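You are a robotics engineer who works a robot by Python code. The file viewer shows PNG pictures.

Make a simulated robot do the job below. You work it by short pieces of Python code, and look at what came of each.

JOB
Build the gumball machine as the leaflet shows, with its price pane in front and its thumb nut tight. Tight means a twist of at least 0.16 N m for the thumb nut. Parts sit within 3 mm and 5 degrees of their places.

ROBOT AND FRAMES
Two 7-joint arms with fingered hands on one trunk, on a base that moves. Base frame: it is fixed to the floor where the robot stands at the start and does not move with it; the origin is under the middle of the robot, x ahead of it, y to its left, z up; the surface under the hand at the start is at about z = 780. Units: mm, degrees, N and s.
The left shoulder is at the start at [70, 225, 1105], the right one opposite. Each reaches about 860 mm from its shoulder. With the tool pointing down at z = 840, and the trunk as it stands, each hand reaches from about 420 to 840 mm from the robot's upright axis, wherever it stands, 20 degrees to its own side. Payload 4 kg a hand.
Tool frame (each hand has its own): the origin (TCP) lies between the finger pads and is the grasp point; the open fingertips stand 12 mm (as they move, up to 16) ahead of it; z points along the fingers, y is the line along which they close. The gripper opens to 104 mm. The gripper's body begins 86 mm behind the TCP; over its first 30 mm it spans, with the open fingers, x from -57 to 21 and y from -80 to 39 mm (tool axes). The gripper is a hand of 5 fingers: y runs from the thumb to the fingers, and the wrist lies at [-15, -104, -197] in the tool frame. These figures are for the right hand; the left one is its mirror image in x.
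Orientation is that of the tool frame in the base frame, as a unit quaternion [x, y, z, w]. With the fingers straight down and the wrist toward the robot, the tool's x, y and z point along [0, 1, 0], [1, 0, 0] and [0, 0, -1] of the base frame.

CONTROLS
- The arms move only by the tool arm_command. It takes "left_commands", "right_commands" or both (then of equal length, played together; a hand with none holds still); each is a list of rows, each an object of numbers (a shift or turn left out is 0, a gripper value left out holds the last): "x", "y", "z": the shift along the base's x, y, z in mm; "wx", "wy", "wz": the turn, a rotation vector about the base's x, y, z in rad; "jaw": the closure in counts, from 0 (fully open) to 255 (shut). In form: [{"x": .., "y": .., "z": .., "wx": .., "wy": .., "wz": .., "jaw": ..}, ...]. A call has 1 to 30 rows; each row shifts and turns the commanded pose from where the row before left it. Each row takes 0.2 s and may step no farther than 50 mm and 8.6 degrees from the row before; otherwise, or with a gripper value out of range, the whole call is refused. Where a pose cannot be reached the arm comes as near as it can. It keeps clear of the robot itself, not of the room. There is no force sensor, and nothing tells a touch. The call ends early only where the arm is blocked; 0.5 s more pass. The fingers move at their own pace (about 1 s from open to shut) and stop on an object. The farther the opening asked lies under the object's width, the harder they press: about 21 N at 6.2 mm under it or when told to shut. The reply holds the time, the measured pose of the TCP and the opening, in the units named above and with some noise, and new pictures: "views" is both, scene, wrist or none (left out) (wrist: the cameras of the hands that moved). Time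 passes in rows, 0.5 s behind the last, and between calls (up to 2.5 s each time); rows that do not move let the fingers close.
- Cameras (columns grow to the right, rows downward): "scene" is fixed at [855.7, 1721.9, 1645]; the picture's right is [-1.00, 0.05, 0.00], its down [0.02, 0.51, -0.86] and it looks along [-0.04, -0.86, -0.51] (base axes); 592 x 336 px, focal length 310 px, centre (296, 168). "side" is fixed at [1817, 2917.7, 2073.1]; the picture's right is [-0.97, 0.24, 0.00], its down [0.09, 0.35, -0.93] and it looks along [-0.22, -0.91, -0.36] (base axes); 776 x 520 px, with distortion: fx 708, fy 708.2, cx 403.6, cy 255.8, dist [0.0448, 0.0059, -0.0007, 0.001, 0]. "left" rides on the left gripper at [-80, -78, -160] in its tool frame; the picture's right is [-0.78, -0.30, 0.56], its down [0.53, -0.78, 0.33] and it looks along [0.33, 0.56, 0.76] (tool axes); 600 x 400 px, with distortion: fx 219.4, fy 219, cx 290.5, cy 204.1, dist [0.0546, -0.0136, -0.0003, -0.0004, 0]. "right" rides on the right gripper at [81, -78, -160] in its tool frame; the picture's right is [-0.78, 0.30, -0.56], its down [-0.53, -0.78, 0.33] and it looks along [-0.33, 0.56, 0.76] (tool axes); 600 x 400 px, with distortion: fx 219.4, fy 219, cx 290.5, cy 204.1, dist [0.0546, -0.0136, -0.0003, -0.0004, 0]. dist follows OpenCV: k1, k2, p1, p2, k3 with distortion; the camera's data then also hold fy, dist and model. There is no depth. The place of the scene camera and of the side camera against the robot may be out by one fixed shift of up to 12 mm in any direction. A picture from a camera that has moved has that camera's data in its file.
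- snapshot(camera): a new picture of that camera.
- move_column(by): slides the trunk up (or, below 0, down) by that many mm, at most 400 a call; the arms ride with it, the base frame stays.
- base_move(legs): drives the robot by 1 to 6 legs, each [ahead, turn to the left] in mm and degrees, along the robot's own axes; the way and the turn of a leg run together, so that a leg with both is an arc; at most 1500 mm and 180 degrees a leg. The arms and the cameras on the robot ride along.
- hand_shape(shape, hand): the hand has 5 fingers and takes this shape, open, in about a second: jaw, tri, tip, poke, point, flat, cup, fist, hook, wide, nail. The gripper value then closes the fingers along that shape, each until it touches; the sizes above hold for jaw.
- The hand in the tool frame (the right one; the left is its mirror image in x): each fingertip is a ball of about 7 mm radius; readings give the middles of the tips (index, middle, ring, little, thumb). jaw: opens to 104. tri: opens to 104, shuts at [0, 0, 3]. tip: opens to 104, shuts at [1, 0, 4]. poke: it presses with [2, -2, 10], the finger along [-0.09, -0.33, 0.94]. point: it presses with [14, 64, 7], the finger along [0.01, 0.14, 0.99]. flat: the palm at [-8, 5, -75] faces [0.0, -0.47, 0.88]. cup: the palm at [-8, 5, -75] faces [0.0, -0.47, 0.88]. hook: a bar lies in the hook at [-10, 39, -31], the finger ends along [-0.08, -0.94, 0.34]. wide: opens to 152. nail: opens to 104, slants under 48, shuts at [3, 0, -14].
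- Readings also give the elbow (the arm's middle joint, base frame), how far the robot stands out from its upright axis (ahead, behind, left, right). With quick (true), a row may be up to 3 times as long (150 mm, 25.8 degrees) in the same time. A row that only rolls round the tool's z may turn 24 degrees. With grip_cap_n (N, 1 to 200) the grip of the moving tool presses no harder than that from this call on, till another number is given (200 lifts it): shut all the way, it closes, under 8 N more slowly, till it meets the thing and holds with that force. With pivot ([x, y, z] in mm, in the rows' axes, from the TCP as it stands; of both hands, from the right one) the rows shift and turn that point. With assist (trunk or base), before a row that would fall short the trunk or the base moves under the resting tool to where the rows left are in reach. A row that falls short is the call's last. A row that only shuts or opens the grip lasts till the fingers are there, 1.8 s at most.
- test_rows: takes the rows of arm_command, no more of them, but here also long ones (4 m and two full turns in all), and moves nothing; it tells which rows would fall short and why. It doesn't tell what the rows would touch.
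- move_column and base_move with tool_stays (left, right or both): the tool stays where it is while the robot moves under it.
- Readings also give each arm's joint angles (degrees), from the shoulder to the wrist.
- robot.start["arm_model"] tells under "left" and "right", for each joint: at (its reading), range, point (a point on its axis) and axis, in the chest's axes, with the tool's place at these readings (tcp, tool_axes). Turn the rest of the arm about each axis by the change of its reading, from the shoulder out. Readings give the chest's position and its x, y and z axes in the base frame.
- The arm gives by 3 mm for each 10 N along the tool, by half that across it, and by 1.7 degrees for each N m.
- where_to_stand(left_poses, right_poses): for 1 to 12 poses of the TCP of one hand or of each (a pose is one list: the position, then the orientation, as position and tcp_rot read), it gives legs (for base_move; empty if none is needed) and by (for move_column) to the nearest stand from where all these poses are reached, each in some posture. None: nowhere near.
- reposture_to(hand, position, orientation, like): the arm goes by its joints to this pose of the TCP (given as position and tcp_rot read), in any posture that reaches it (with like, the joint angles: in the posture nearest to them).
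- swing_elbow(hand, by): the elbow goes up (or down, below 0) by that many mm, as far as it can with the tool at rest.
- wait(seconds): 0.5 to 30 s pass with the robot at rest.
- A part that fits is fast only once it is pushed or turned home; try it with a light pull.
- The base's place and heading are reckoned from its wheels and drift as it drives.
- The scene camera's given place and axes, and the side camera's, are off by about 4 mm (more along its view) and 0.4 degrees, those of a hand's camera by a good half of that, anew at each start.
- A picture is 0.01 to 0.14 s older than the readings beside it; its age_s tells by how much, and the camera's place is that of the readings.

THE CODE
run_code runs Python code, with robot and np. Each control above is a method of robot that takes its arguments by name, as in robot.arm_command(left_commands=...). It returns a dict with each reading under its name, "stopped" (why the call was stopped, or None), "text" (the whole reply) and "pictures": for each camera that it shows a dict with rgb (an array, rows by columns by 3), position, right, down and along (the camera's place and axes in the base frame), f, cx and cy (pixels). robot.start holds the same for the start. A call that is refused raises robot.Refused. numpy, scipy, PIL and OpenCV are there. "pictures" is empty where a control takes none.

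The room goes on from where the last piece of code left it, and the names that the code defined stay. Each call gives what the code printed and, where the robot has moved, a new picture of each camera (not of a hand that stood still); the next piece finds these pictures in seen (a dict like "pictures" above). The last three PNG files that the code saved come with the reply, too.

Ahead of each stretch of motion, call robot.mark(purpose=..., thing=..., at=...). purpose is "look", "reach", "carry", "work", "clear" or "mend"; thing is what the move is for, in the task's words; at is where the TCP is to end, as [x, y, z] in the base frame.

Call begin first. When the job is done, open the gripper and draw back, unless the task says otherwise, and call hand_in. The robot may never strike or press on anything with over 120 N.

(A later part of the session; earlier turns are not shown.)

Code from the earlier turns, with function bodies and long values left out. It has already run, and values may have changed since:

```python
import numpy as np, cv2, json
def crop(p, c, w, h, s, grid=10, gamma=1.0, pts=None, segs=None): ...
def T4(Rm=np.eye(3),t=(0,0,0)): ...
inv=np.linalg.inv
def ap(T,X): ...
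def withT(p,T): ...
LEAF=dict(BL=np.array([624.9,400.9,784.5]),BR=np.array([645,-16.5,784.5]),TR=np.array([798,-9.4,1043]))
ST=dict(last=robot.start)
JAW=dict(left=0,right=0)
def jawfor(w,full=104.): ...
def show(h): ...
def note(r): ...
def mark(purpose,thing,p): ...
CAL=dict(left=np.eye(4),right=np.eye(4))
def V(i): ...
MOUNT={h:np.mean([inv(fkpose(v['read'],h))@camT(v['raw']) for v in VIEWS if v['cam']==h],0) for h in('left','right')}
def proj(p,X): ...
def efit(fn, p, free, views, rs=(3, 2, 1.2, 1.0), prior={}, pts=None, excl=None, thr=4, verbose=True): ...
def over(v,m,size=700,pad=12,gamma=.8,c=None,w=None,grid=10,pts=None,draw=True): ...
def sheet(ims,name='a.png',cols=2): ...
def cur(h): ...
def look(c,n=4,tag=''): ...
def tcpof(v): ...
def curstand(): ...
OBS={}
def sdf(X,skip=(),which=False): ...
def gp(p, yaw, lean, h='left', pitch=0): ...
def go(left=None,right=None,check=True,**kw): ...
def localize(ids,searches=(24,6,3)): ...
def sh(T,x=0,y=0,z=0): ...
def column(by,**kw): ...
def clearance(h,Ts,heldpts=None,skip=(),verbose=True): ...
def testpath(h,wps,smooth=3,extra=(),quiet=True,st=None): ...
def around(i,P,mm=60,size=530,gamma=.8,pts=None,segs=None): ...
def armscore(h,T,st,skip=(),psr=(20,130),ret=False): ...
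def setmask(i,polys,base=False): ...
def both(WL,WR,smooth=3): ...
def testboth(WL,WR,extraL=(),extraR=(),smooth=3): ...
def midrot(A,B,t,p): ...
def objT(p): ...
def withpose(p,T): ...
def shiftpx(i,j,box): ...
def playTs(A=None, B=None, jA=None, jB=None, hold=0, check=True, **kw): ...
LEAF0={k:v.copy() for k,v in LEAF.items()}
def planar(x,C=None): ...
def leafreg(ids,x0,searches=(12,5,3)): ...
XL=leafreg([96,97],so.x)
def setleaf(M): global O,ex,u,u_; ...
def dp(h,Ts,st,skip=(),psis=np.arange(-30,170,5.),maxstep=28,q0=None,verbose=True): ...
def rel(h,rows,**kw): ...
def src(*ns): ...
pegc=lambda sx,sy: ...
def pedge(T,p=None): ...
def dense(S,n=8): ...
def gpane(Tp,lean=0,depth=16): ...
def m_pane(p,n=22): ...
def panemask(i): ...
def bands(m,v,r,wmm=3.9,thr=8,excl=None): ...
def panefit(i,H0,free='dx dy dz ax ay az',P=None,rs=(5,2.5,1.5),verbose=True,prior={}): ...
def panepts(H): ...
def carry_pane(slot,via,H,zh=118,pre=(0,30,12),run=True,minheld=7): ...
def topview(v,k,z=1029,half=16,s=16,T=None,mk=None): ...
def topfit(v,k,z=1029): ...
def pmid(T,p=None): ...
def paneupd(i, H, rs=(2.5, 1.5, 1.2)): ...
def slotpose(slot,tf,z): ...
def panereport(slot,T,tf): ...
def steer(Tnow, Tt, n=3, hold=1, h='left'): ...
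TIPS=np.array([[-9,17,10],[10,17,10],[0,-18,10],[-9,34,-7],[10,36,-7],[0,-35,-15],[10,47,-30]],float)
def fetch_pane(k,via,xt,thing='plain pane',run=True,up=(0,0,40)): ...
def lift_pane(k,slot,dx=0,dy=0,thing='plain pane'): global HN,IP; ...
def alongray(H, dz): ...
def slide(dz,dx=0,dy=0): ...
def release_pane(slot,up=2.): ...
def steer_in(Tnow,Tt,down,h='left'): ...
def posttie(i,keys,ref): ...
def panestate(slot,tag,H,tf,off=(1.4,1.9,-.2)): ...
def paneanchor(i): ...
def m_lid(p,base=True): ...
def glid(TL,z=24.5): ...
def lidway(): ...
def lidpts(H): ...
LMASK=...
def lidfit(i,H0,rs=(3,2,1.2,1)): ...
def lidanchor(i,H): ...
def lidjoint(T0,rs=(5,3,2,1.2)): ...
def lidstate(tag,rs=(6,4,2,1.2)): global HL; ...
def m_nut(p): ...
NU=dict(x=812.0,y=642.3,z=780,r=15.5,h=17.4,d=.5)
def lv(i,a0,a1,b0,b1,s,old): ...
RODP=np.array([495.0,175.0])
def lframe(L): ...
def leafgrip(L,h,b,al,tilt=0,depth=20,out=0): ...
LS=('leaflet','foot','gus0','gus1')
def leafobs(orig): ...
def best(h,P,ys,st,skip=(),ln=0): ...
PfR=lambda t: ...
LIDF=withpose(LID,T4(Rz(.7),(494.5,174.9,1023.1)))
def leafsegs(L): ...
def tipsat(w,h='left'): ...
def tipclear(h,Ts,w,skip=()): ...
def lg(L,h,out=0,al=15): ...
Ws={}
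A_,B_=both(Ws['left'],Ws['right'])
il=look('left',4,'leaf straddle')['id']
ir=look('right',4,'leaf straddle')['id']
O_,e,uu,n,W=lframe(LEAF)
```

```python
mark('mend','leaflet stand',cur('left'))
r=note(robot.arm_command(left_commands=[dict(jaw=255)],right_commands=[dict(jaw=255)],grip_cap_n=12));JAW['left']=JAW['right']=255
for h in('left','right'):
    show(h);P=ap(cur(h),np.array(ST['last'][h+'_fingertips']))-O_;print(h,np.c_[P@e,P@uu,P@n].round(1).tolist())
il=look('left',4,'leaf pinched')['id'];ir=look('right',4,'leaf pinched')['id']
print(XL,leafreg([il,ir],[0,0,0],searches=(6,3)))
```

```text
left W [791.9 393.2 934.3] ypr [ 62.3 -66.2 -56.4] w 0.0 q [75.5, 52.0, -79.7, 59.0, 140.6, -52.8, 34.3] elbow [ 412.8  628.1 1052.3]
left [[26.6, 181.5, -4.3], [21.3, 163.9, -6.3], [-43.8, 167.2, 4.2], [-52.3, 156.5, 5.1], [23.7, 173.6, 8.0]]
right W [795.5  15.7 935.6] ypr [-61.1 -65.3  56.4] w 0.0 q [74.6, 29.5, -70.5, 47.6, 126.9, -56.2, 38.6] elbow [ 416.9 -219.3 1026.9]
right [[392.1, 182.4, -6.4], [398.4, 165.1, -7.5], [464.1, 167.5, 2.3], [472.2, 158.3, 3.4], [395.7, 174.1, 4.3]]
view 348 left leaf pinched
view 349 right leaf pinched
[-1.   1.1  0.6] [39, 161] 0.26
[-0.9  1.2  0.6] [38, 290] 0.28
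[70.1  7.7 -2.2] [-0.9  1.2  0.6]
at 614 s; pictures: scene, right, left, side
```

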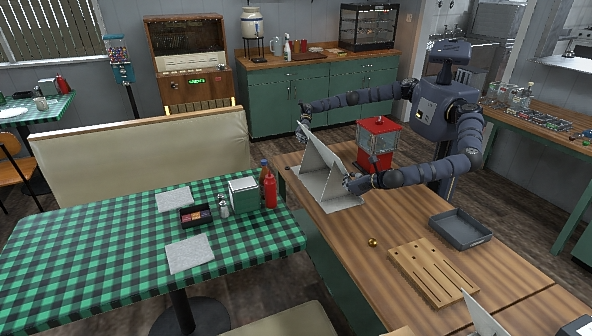

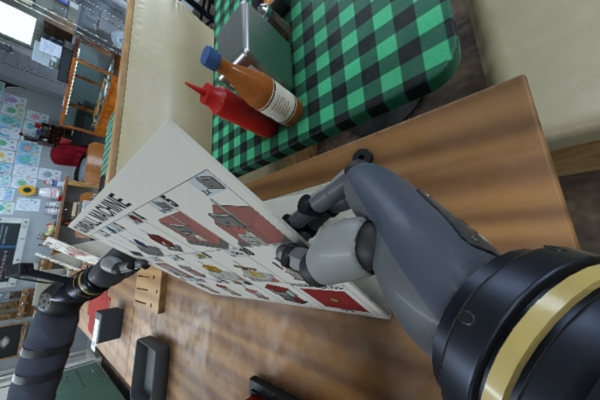

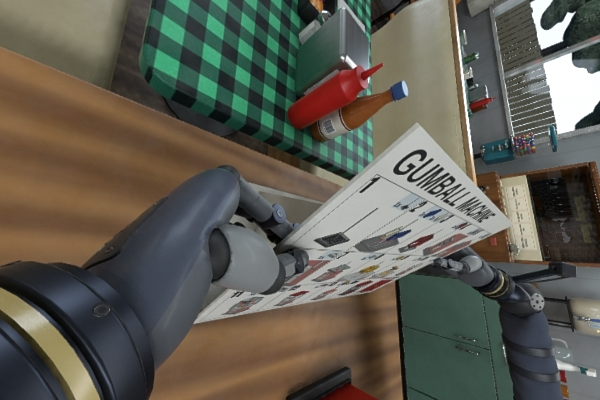

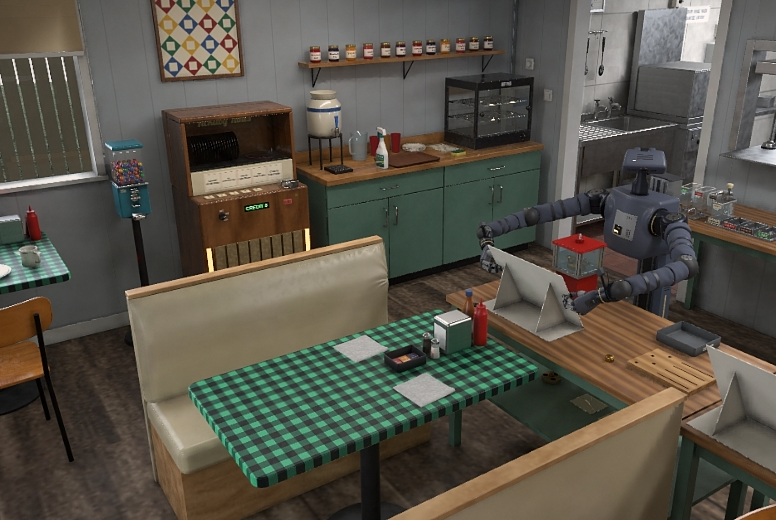

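```python
Mb=inv(planar(np.array([-.9,1.2,.6]))@planar(XL));print(ap(Mb@planar(np.array([-.9,1.2,.6])),LEAF['BL']),LEAF0['BL'])
prof=[(0,2.5),(0.02,5),(.1,6),(.25,6),(.42,6),(.6,6),(.77,6),(.91,6),(.99,5),(1,2.5),(1,0)]
P_={}
for h in('left','right'):
    Tc=cur(h);Te=Mb@Tc;P_[h]=[sh(midrot(Tc,Te,t,Tc[:3,3]+(Te[:3,3]-Tc[:3,3])*t),z=z) for t,z in prof]
mark('mend','leaflet stand',P_['left'][-1])
playTs(P_['left'],P_['right'])
il=look('left',4,'leaf carried')['id'];ir=look('right',4,'leaf carried')['id']
sheet([crop(V(i),(300,220),400,300,1.9,grid=50,segs=leafsegs(LEAF0)) for i in(il,ir)],cols=2)
```

```text
[623.8 400.8 785.1] [623.8 400.8 785.1]
left W [719.2 384.  934.3] ypr [ 64.  -66.2 -56.7] w 0.0 q [71.9, 66.0, -80.1, 84.8, 136.9, -40.4, 42.5] elbow [ 350.6  680.1 1059. ]
   err [1.8 1.  0. ] [-0.2 -0.3  0.1]
right W [730.7   5.5 936.1] ypr [-59.5 -65.3  56.5] w 0.0 q [71.0, 42.6, -71.7, 69.8, 126.2, -50.5, 44.6] elbow [ 365.5 -277.5 1028. ]
   err [-1.  -0.2  0.5] [ 0.  -0.1 -0. ]
view 350 left leaf carried
view 351 right leaf carried
at 617 s; pictures: scene, right, left, side, a.png
```

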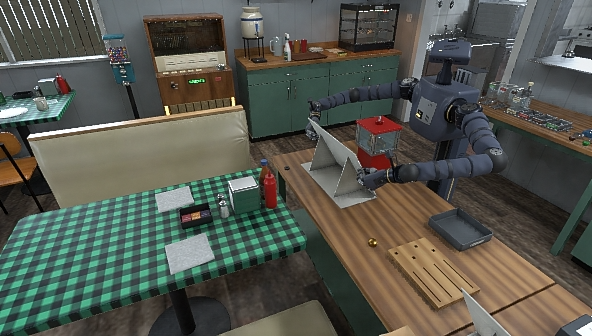

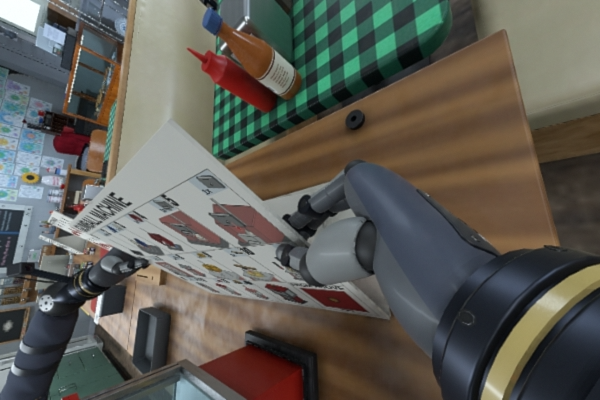

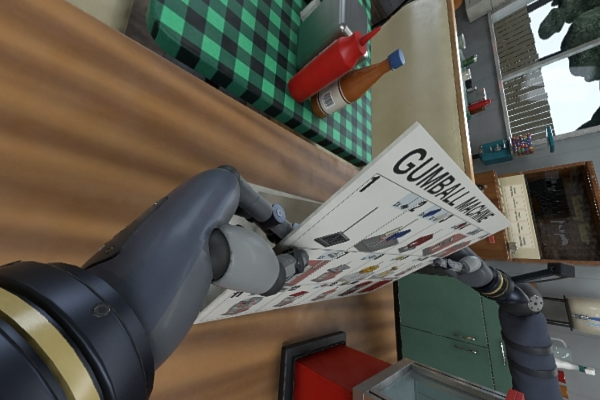

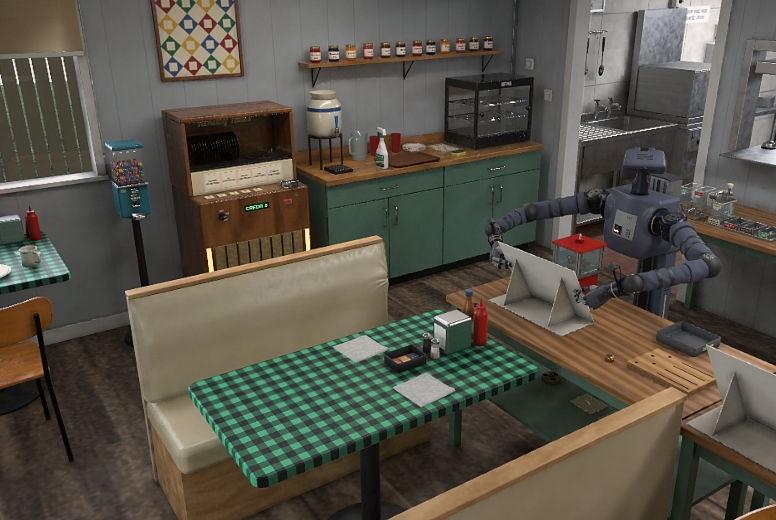

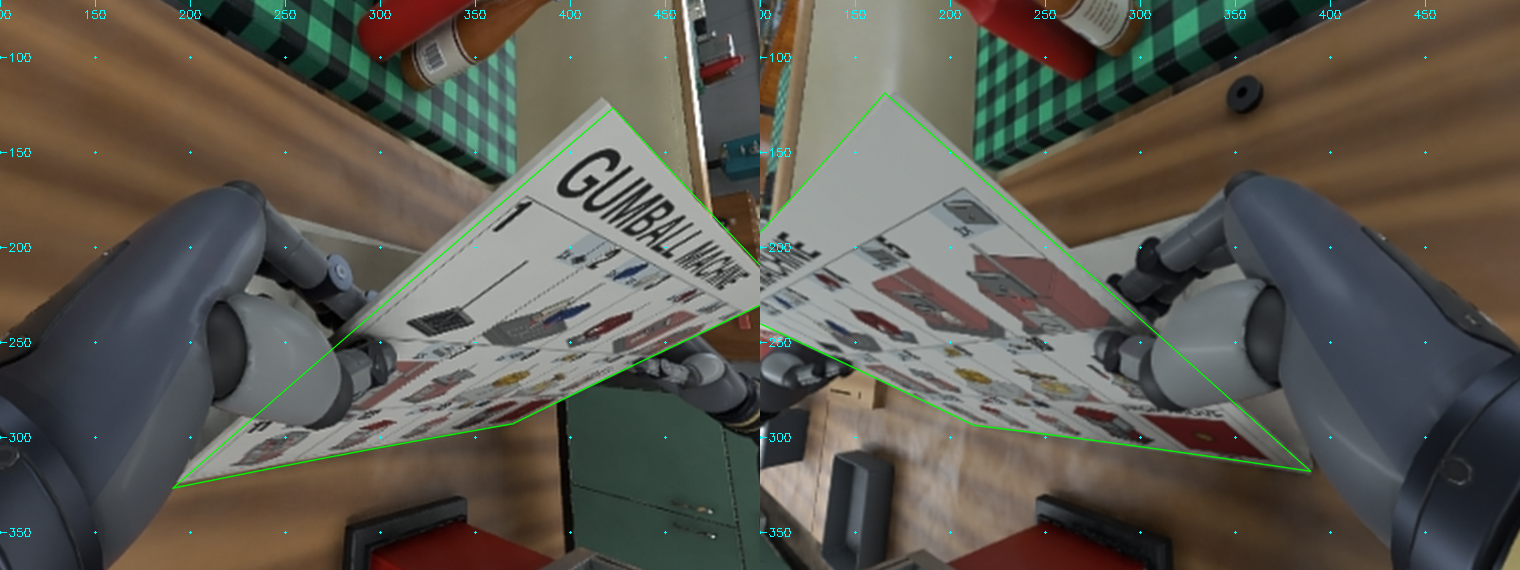

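```python
setleaf(np.eye(4));XL=leafreg([il,ir],[0,0,0],searches=(6,3));setleaf(planar(XL))
ys=np.arange(-90,181,15);print('yaws',ys.tolist())
for hd in(5,15,20,25,30):
  for tz in(1104,1030):
    st=(90.5,184,hd,tz)
    print(hd,tz,'wsh',[(y,int(armscore('right',gp((913.6,1.2,774),y,0,'right'),st,skip=('bench',),psr=(-10,160)))) for y in(30,45,60)])
    print('     R rod',[int(armscore('right',gp((*RODP,1060),y,0,'right'),st,skip=('rod','boss','lid'),psr=(-10,160))) for y in ys])
    print('     L rod',[int(armscore('left',gp((*RODP,1080),-y,0),st,skip=('rod','boss','lid'),psr=(-10,160))) for y in ys])
```

```text
[ 0.3 -0.  -0.3] [297, 289] 0.31
[ 0.4 -0.3 -0.3] [256, 133] 0.25
yaws [-90, -75, -60, -45, -30, -15, 0, 15, 30, 45, 60, 75, 90, 105, 120, 135, 150, 165, 180]
5 1104 wsh [(30, -99), (45, -99), (60, -99)]
     R rod [14, 17, 20, 23, 24, 21, 17, 15, 15, 16, 19, 23, 29, 34, 40, 39, 32, 25, 18]
     L rod [6, 8, 13, 17, 22, 27, 28, 26, 26, 27, 30, 35, 40, 39, 38, 33, 26, 18, 11]
5 1030 wsh [(30, -99), (45, -99), (60, -99)]
     R rod [7, 12, 14, 15, 17, 21, 25, 24, 24, 25, 28, 32, 37, 35, 38, 32, 24, 16, 9]
     L rod [1, 7, 11, 17, 20, 25, 29, 34, 35, 36, 39, 44, 37, 36, 34, 27, 17, 8, 0]
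15 1104 wsh [(30, 11), (45, -99), (60, -99)]
     R rod [15, 18, 17, 19, 18, 14, 10, 8, 8, 9, 12, 16, 21, 26, 32, 37, 33, 27, 21]
     L rod [-1, 2, 5, 10, 14, 19, 24, 28, 32, 34, 35, 35, 32, 29, 25, 20, 14, 9, 2]
15 1030 wsh [(30, 15), (45, 1), (60, -99)]
     R rod [8, 9, 11, 14, 15, 17, 19, 18, 17, 18, 21, 25, 29, 32, 36, 31, 26, 19, 12]
     L rod [-99, 0, 5, 10, 15, 20, 24, 28, 32, 34, 34, 33, 30, 27, 22, 17, 10, 0, -99]
20 1104 wsh [(30, 14), (45, 7), (60, -99)]
     R rod [14, 16, 17, 16, 15, 10, 7, 5, 4, 6, 8, 12, 17, 22, 28, 33, 31, 26, 20]
     L rod [-99, -2, 1, 5, 10, 15, 19, 23, 27, 29, 30, 29, 26, 23, 18, 13, 7, 1, -99]
20 1030 wsh [(30, 17), (45, 16), (60, -99)]
     R rod [8, 8, 8, 11, 14, 16, 16, 15, 14, 15, 18, 21, 26, 31, 35, 32, 26, 19, 13]
     L rod [-99, -99, 1, 6, 11, 16, 20, 24, 27, 28, 29, 27, 24, 20, 15, 9, 3, -99, -99]
25 1104 wsh [(30, 16), (45, 18), (60, -99)]
     R rod [12, 14, 15, 15, 11, 7, 4, 2, 1, 2, 5, 9, 14, 19, 24, 29, 32, 25, 19]
     L rod [-99, -99, -99, 1, 6, 10, 15, 19, 22, 24, 24, 23, 20, 16, 11, 5, 0, -99, -99]
25 1030 wsh [(30, 18), (45, 24), (60, 6)]
     R rod [5, 7, 7, 7, 10, 13, 13, 12, 11, 13, 15, 18, 23, 27, 29, 30, 24, 18, 12]
     L rod [-99, -99, -2, 2, 7, 11, 16, 19, 22, 23, 23, 21, 18, 14, 8, 2, -99, -99, -99]
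30 1104 wsh [(30, 17), (45, 24), (60, 7)]
     R rod [11, 13, 11, 12, 8, 4, 0, 0, -1, 0, 2, 6, 11, 16, 20, 25, 29, 25, 20]
     L rod [-99, -99, -99, -2, 1, 6, 10, 14, 17, 19, 18, 17, 14, 10, 4, -1, -99, -99, -99]
30 1030 wsh [(30, 19), (45, 29), (60, 16)]
     R rod [5, 4, 5, 6, 5, 10, 11, 9, 9, 10, 12, 16, 20, 24, 29, 29, 23, 18, 13]
     L rod [-99, -99, -99, -1, 3, 7, 12, 15, 17, 18, 18, 16, 12, 7, 1, -99, -99, -99, -99]
at 617 s; pictures: none, as the robot has not moved
```

```python
GN=gp((812.0,642.3,793.5),30,0)
TLc,TRc=cur('left'),cur('right')
bk=lambda T,d:T@T4(t=(0,0,-d))
RS=gp((770,-115,915),30,0,'right')
WL=[(bk(TLc,55),16,None),(sh(GN,z=55),30,None)]
WR=[(bk(TRc,55),16,None),(sh(midrot(TRc,RS,.45,np.array([750,-100,945.]))),25,None),(RS,25,None)]
A_,B_=both(WL,WR)
for h,X in(('left',A_),('right',B_)):
    clearance(h,X,None);print(tipclear(h,X,44))
    print(dp(h,list(X),curstand(),skip=LS)[0])
testboth(WL,WR,[GN],[RS])
sts=[(90.5,184,hd,1104) for hd in(-5,3,10,20,30)]
print('RS',[armscore('right',RS,s,psr=(-10,160)) for s in sts])
for P,y in(((540,370,1120),-45),((560,370,1120),-20),((540,350,1120),0),((560,350,1110),20),((520,400,1100),-45)):
    print(P,y,[int(armscore('left',gp(P,y,0),s,psr=(-10,160))) for s in sts])
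```

```text
hand [17, 20, 29, 42, 55, 69, 80, 91, 102, 114, 119, 111, 103, 97, 92, 88, 84, 81, 81]
held [0, 0, 0, 0, 0, 0, 0, 0, 0, 0, 0, 0, 0, 0, 0, 0, 0, 0, 0]
[11, 11, 11, 11, 16, 25, 36, 51, 66, 83, 99, 92, 86, 72, 59, 51, 45, 41, 40]
36.31673917079664
hand [18, 22, 33, 47, 62, 75, 84, 91, 98, 105, 109, 107, 102, 97, 92, 88, 83, 79, 78]
held [0, 0, 0, 0, 0, 0, 0, 0, 0, 0, 0, 0, 0, 0, 0, 0, 0, 0, 0]
[13, 13, 13, 15, 23, 33, 41, 50, 59, 67, 74, 78, 81, 84, 86, 89, 89, 89, 89]
31.72877152958597
every row is in reach
left 
RS [np.float64(42.00860765565401), np.float64(49.829956843517735), np.float64(55.27609276345743), np.float64(55.61619476569956), np.float64(46.46064076969941)]
(540, 370, 1120) -45 [27, 32, 37, 46, 39]
(560, 370, 1120) -20 [24, 30, 35, 44, 36]
(540, 350, 1120) 0 [19, 25, 30, 38, 33]
(560, 350, 1110) 20 [23, 27, 32, 34, 26]
(520, 400, 1100) -45 [22, 27, 32, 40, 45]
at 617 s; pictures: scene, side
```

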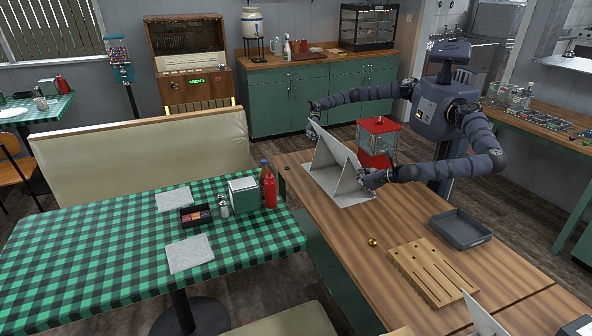

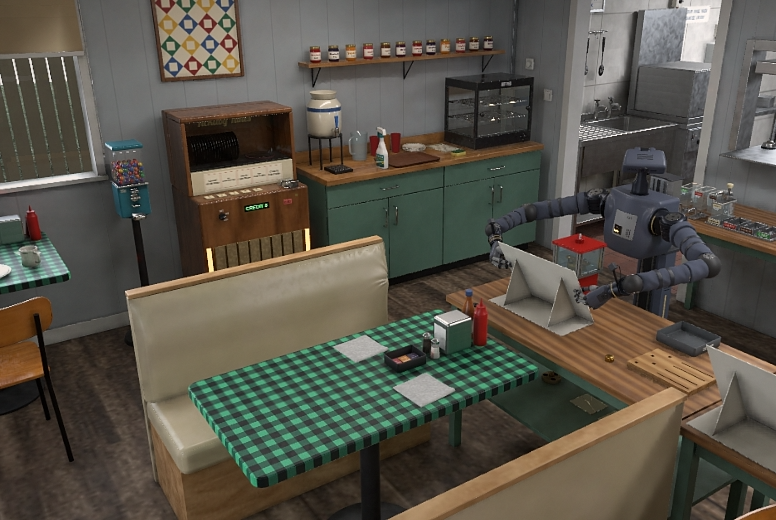

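```python
mark('clear','leaflet stand',bk(cur('left'),55))
j=jawfor(44)
r=note(robot.arm_command(left_commands=[dict(jaw=j)],right_commands=[dict(jaw=j)]));JAW['left']=JAW['right']=j
print(r['left_gripper_width'],r['right_gripper_width'])
il=look('left',4,'leaf released')['id'];ir=look('right',4,'leaf released')['id']
setleaf(np.eye(4));XL=leafreg([il,ir],[0,0,0],searches=(6,3));setleaf(planar(XL))
assert min(r['left_gripper_width'],r['right_gripper_width'])>35
mark('reach','thumb nut',sh(GN,z=55))
A_,B_=both(WL,WR);playTs(list(A_[1:]),list(B_[1:]))
il=look('left',4,'nut hover')['id'];ir=look('right',4,'washer wait')['id']
p=efit(m_nut,NU,'x y',[V(il)],rs=(4,2,1.2,1));p2=efit(m_nut,p,'x y z',[V(il)],rs=(1.5,1))
sheet([over(V(il),m_nut(p),size=760),around(ir,(913.6,1.2,785),40,size=760)])
```

```text
42.6 43.7
view 352 left leaf released
view 353 right leaf released
[-0.6 -0.5 -0.1] [139, 258] 0.48
[-0.6 -0.7 -0.1] [113, 202] 0.46
left W [810.5 640.7 848. ] ypr [29.8 -0.1 -0.1] w 42.6 q [90.0, 54.5, -102.3, 60.6, 67.2, -53.2, 52.5] elbow [ 411.5  639.3 1102.1]
   err [-1.5 -1.6 -0.5] [-0.1  0.  -0.2]
right W [ 769.6 -114.1  914.3] ypr [29.9 -0.1  0.3] w 44.0 q [85.9, 39.7, -80.7, 65.1, 91.5, -58.5, -11.6] elbow [ 389.7 -266.1 1088.6]
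   err [-0.4  0.9 -0.7] [ 0.2  0.3 -0.1]
view 354 left nut hover
view 355 right washer wait
x=812.39(0.14) y=641.83(0.10)
   n/medres: [(354, 55, 0.22)]
x=812.41(0.20) y=641.98(0.54) z=779.70(1.07)
   n/medres: [(354, 55, 0.21)]
at 623 s; pictures: scene, right, left, side, a.png
```

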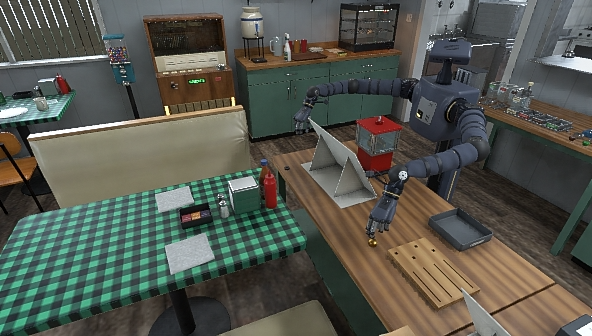

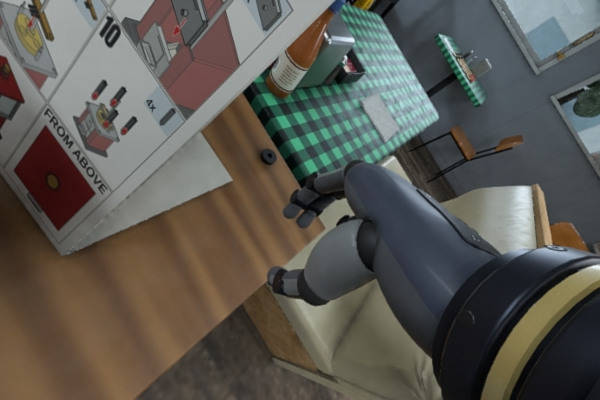

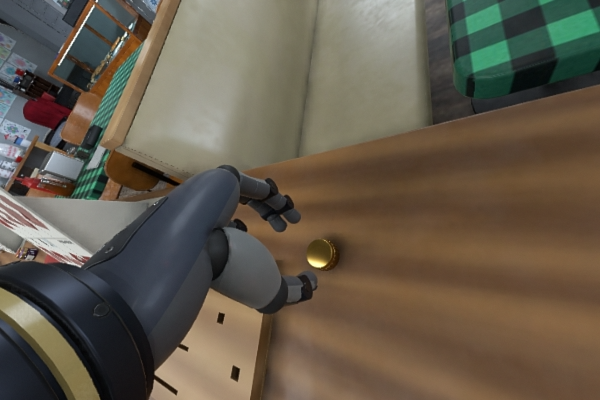

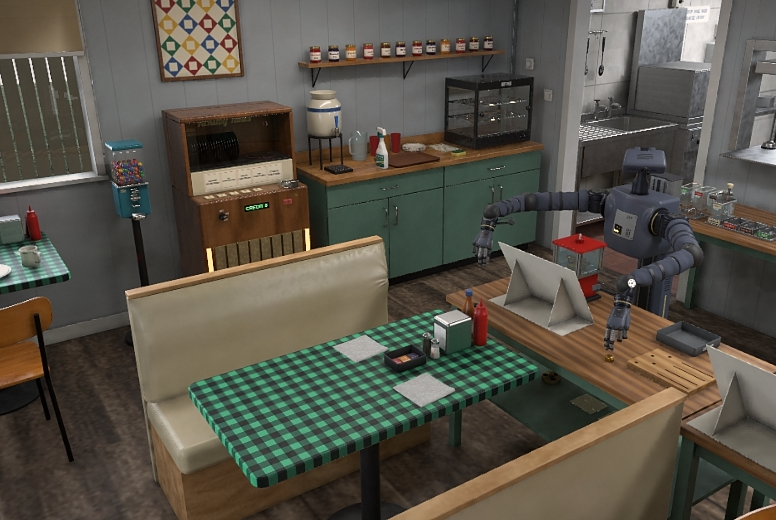

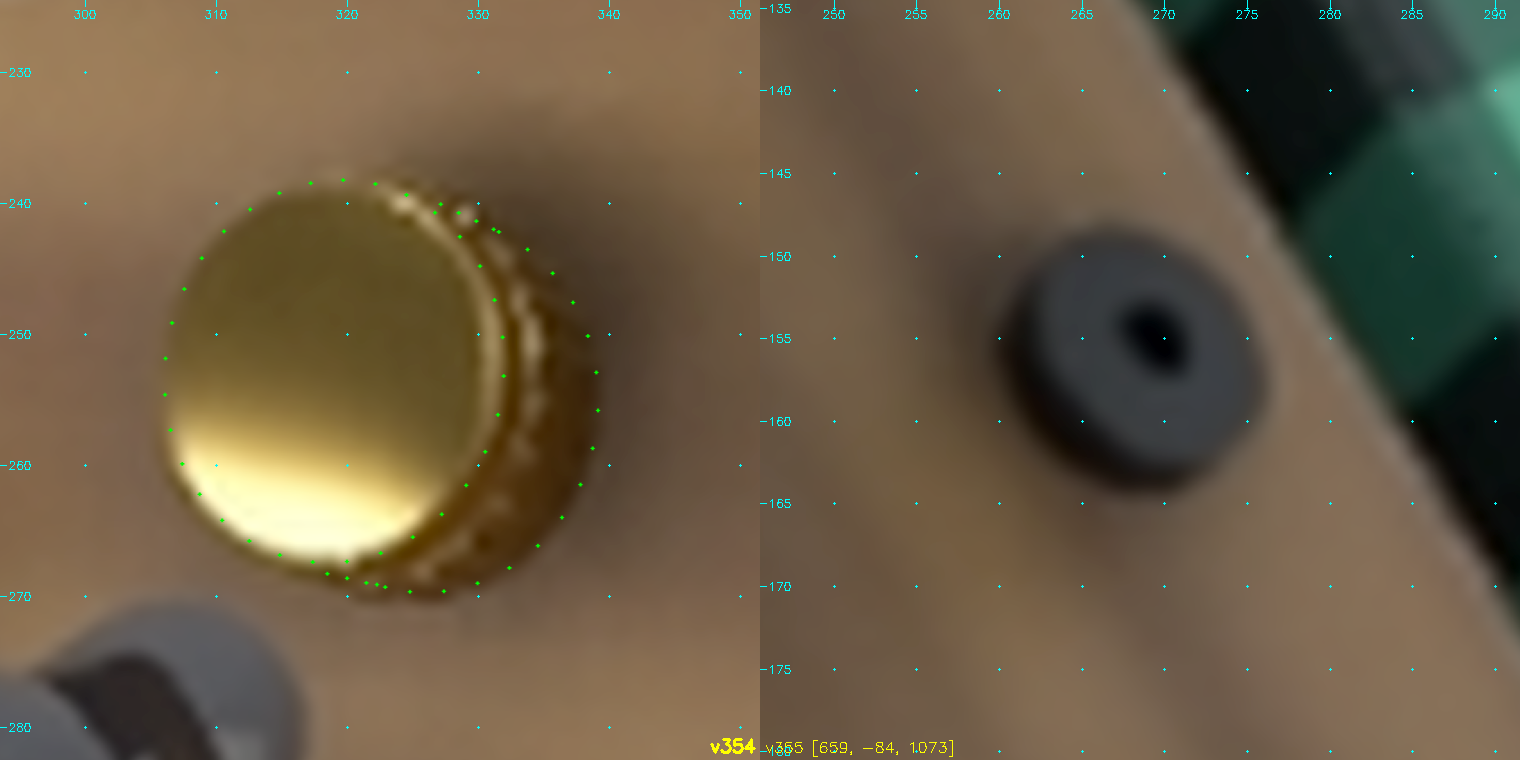

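```python
NU.update(x=812.4,y=641.8)
GN=gp((812.4,641.8,793.3),30,0)
mark('reach','thumb nut',GN)
go(left=[(sh(GN,z=14),14,jawfor(46)),(GN,6,None)],hold=1)
il=look('left',4,'nut straddle')['id']
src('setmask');print(LMASK)
p=efit(m_nut,NU,'x y',[V(il)],rs=(3,2,1.2,1));p2=efit(m_nut,p,'x y z',[V(il)],rs=(1.5,1))
print('in tool',ap(inv(tcpof(V(il))),[p2['x'],p2['y'],p2['z']]),ap(inv(tcpof(V(il))),[p['x'],p['y'],p['z']]),ST['last']['left_fingertips'])
sheet([over(V(il),m_nut(p),size=760,pad=40)],cols=1)
```

```text
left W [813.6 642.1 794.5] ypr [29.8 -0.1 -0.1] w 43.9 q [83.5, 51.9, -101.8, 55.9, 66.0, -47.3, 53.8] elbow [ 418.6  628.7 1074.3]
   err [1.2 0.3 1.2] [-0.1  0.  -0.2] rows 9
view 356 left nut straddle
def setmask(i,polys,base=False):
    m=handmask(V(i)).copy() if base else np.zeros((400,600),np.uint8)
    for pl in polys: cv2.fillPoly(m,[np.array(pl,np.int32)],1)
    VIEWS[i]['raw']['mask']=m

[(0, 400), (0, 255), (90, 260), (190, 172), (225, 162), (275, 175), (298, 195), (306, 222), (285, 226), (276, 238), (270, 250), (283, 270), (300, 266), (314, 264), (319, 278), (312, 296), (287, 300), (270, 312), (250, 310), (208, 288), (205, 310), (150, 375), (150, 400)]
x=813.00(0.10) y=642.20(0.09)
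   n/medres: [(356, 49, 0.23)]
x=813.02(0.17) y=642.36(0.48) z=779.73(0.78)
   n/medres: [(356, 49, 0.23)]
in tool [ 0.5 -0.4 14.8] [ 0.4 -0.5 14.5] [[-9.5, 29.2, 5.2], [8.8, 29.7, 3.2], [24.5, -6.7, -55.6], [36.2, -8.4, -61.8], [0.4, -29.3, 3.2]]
at 625 s; pictures: scene, left, side, a.png
```

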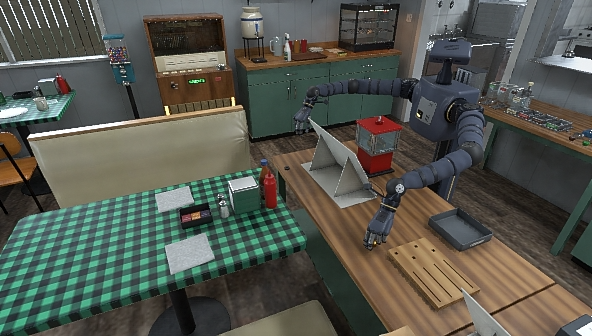

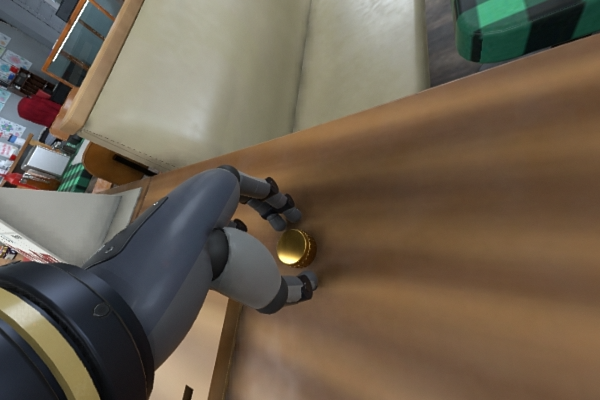

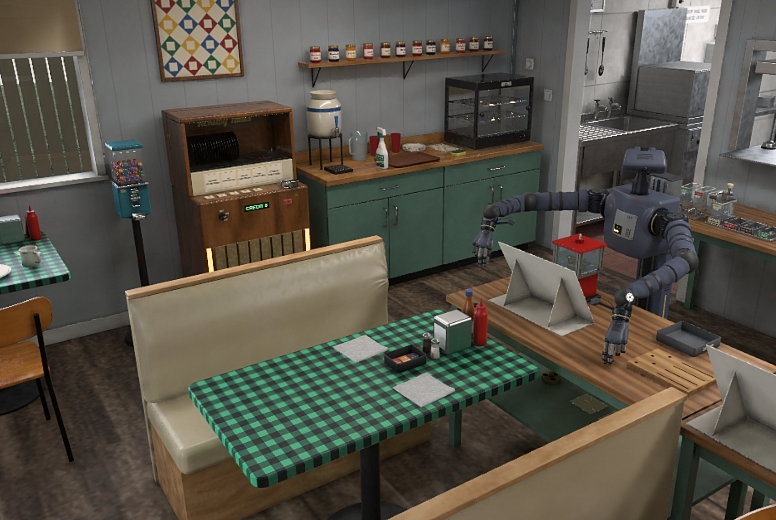

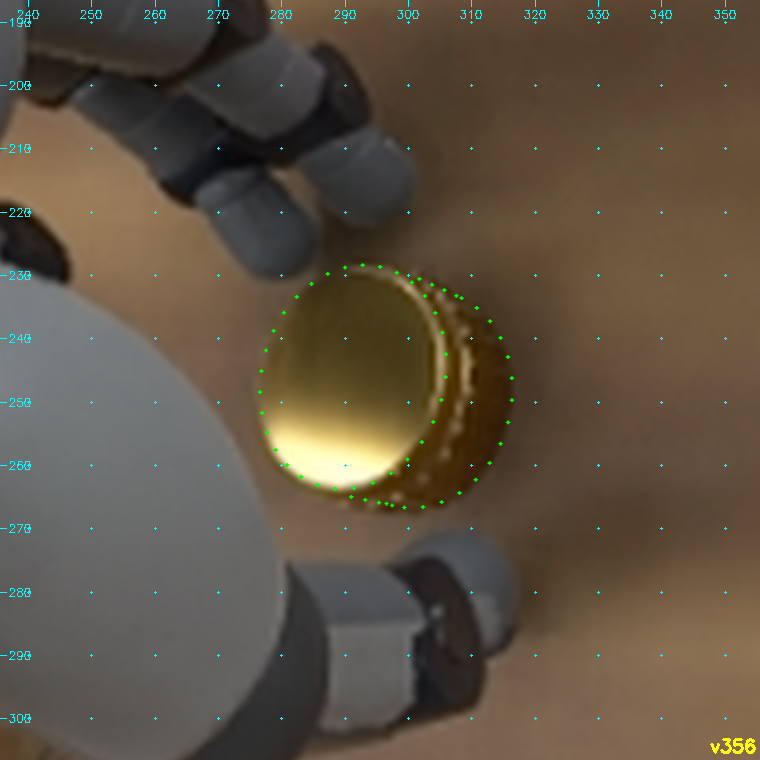

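```python
rel('left',[(0,0,-1.2)]) if False else None
r=note(robot.arm_command(left_commands=[dict(z=-1.2),dict(jaw=255)],grip_cap_n=14));JAW['left']=255;show('left');print(r['left_fingertips'])
il=look('left',4,'nut gripped')['id']
NMASK=[(0,400),(0,255),(90,260),(190,172),(225,162),(275,175),(298,195),(308,222),(303,232),(286,233),(278,242),(270,250),(283,268),(296,266),(300,259),(312,256),(317,272),(312,296),(287,300),(270,312),(250,310),(208,288),(205,310),(150,375),(150,400)]
setmask(il,[NMASK])
p=efit(m_nut,NU,'x y',[V(il)],rs=(3,2,1.2,1));HN=inv(tcpof(V(il)))@objT(p);print(HN[:3,3])
sheet([over(V(il),m_nut(p),size=760,pad=40)],cols=1)
```

```text
left W [813.7 642.2 793.2] ypr [29.8  0.1 -0.1] w 22.7 q [83.3, 52.0, -101.8, 56.0, 65.8, -47.0, 54.0] elbow [ 418.   626.1 1076.1]
[[-9.3, 15.8, 3.7], [9.0, 18.2, 3.5], [24.9, -6.4, -62.8], [36.2, -7.0, -67.9], [0.0, -21.2, 3.1]]
view 357 left nut gripped
x=812.32(0.19) y=643.22(0.13)
   n/medres: [(357, 32, 0.22)]
[ 1.6 -0.7 13.2]
at 627 s; pictures: scene, left, side, a.png
```

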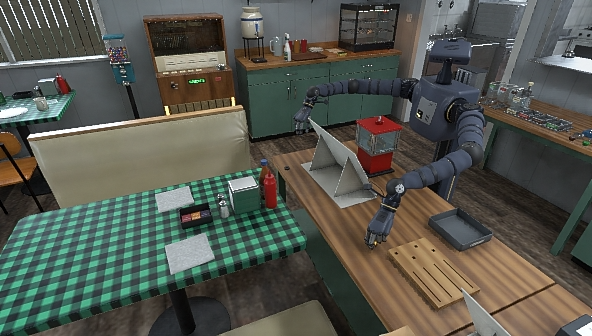

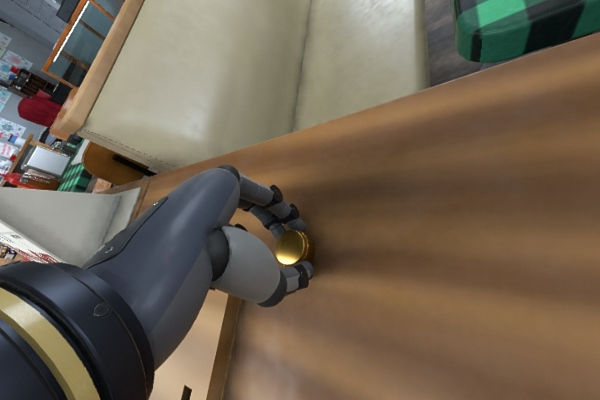

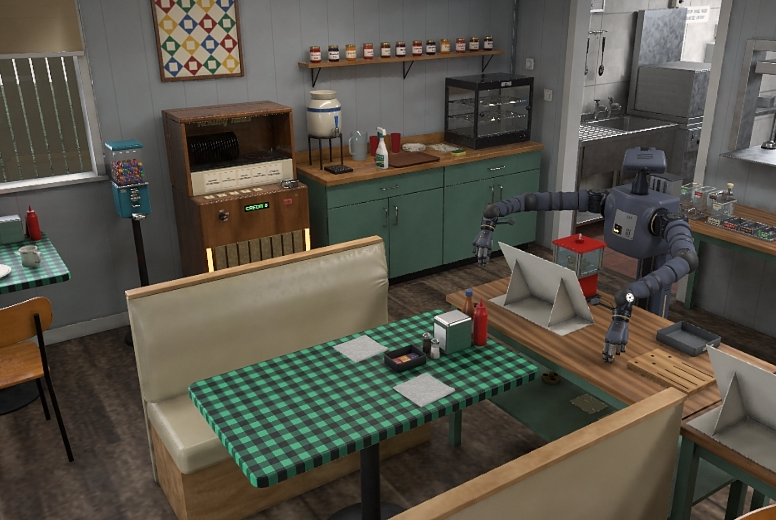

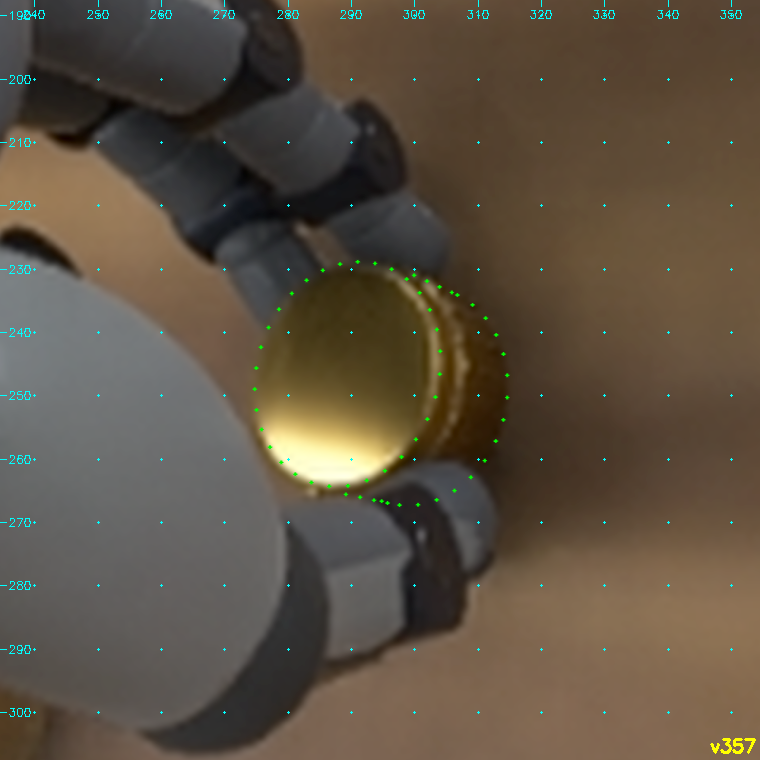

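```python
OBS.pop('nut',None)
sts=[(90.5,184,hd,1104) for hd in(-5,3,10,20,30)]
def camof(h,T): return withT(V(354 if h=='left' else 355),T@MOUNT[h]@CAL[h])
for P,y in(((540,370,1060),-45),((530,350,1050),-75),((520,340,1040),-90),((550,350,1070),-60)):
    T=gp(P,y,0);v=camof('left',T);print(P,y,[int(armscore('left',T,s,psr=(-10,160))) for s in sts],v['position'].round(),proj(v,np.array([[495,175,1076.],[495,175,1052]])).round().tolist(),tipclear('left',[T],30))
mark('carry','thumb nut',gp((530,350,1050),-75,0))
rel('left',[(0,0,4),(0,0,9),(0,0,12),(0,0,10)])
il=look('left',4,'nut lifted')['id'];setmask(il,[NMASK]);print(ST['last']['left_fingertips'])
def nutfit(i,H,free='dx dy dz ax ay',rs=(3,2,1.2,1),prior={}):
    setmask(i,[NMASK]);Tt=tcpof(V(i));q=efit(m_nut,withpose(NU,Tt@H),free,[V(i)],rs=rs,prior=prior);T=objT(q);H=inv(Tt)@T
    print('nut',T[:3,3],'axis',T[:3,2].round(3).tolist(),'in tool',H[:3,3],'tilt',np.degrees(H[:2,2]));return H
H_=nutfit(il,HN);print(shiftpx(357,il,(280,232,302,262)))
sheet([over(V(il),m_nut(withpose(NU,tcpof(V(il))@HN)),size=760,pad=40)],cols=1)
```

```text
(540, 370, 1060) -45 [20, 26, 31, 40, 40] [ 429.  367. 1218.] [[408.0, 23.0], [412.0, 49.0]] [84]
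(530, 350, 1050) -75 [27, 33, 39, 43, 35] [ 432.  403. 1208.] [[291.0, 70.0], [303.0, 87.0]] [57]
(520, 340, 1040) -90 [29, 36, 40, 44, 32] [ 439.  417. 1198.] [[246.0, 97.0], [261.0, 112.0]] [44]
(550, 350, 1070) -60 [27, 33, 39, 46, 35] [ 442.  376. 1228.] [[361.0, 59.0], [369.0, 79.0]] [69]
left W [812.7 642.4 826.4] ypr [30.3 -0.  -0. ] w 22.4 q [87.7, 53.3, -103.7, 58.7, 66.9, -50.2, 54.2] elbow [ 413.8  634.2 1096.2]
view 358 left nut lifted
[[-9.3, 15.8, 3.7], [9.0, 18.2, 3.5], [25.2, -4.6, -64.9], [36.7, -5.8, -69.4], [0.0, -21.2, 3.1]]
dx=-0.26(0.29) dy=-0.47(0.60) dz=1.07(0.94) ax=1.47(0.71) ay=1.18(0.91)
   n/medres: [(358, 33, 0.16)]
nut [811.  643.  814.3] axis [0.023, -0.027, 0.999] in tool [ 1.3 -1.1 12.2] tilt [-2.   0.3]
[0.01, 0.12, 0.12]
at 629 s; pictures: scene, left, side, a.png
```

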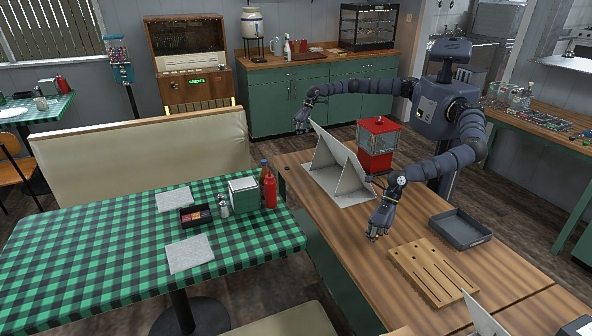

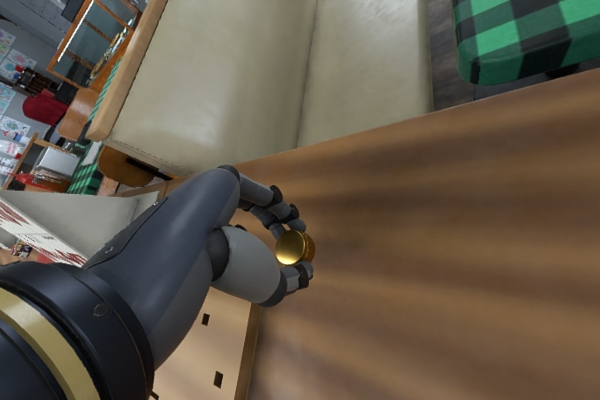

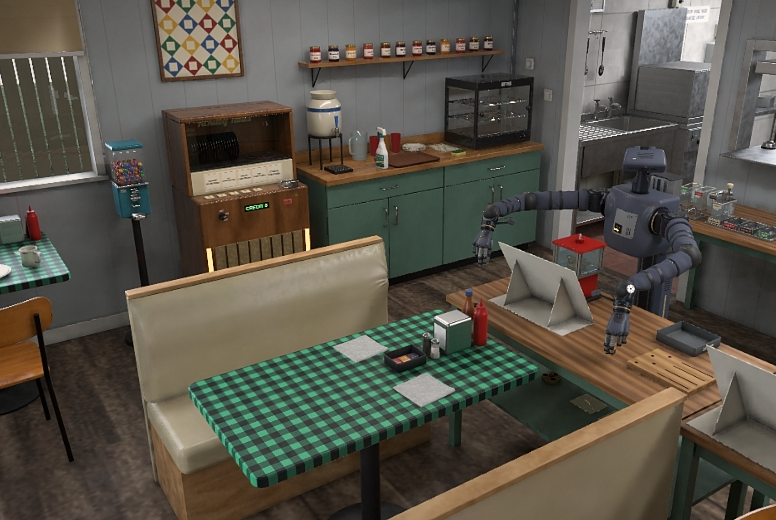

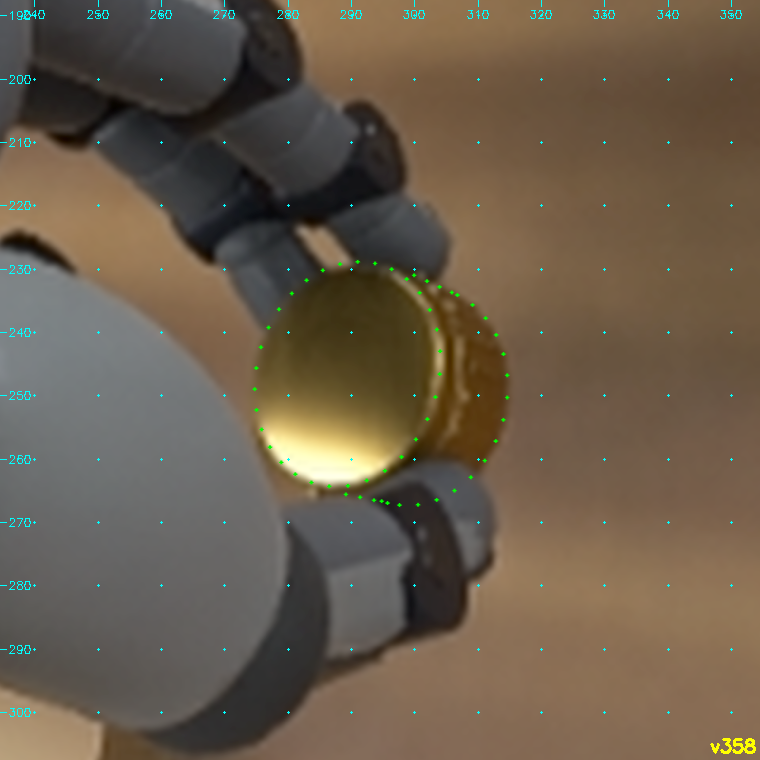

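```python
LW=gp((545,355,1075),-50,0)
WL=[(gp((720,590,915),5,0),28,None),(gp((610,470,1020),-25,0),32,None),(LW,28,None)]
ok,X=testpath('left',WL);c=clearance('left',X,None);tc=tipclear('left',X,30);print(ok,tc,dp('left',list(X),curstand())[0])
assert ok and c[:,0].min()>30 and min(tc)>15
mark('carry','thumb nut',LW)
go(left=WL)
il=look('left',4,'nut standby')['id'];print(shiftpx(357,il,(280,232,302,262)),ST['last']['left_fingertips'])
sheet([over(V(il),m_nut(withpose(NU,tcpof(V(il))@HN)),size=760,pad=40),over(V(il),m_lid(LIDF),size=760)],cols=2)
```

```text
hand [61, 66, 80, 85, 92, 106, 125, 145, 135, 126, 123, 128, 138, 141, 144, 152, 141, 130, 125, 123]
held [0, 0, 0, 0, 0, 0, 0, 0, 0, 0, 0, 0, 0, 0, 0, 0, 0, 0, 0, 0]
True [34, 39, 51, 68, 85, 102, 119, 136, 131, 112, 98, 94, 99, 109, 118, 132, 110, 91, 81, 77] 23.143320827251927
left W [ 545.7  356.7 1076.1] ypr [-50.3   0.1  -0. ] w 22.7 q [114.0, 68.9, -84.1, 119.8, 106.4, -73.0, 9.7] elbow [ 329.3  689.3 1161.4]
   err [0.7 1.7 1.1] [-0.1 -0.1 -0.3] rows 19
view 359 left nut standby
[1.72, -2.56, 4.5] [[-9.0, 15.7, 4.0], [9.0, 18.2, 3.5], [25.2, -4.6, -64.9], [36.7, -5.8, -69.4], [1.3, -21.1, 3.5]]
at 633 s; pictures: scene, left, side, a.png
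```

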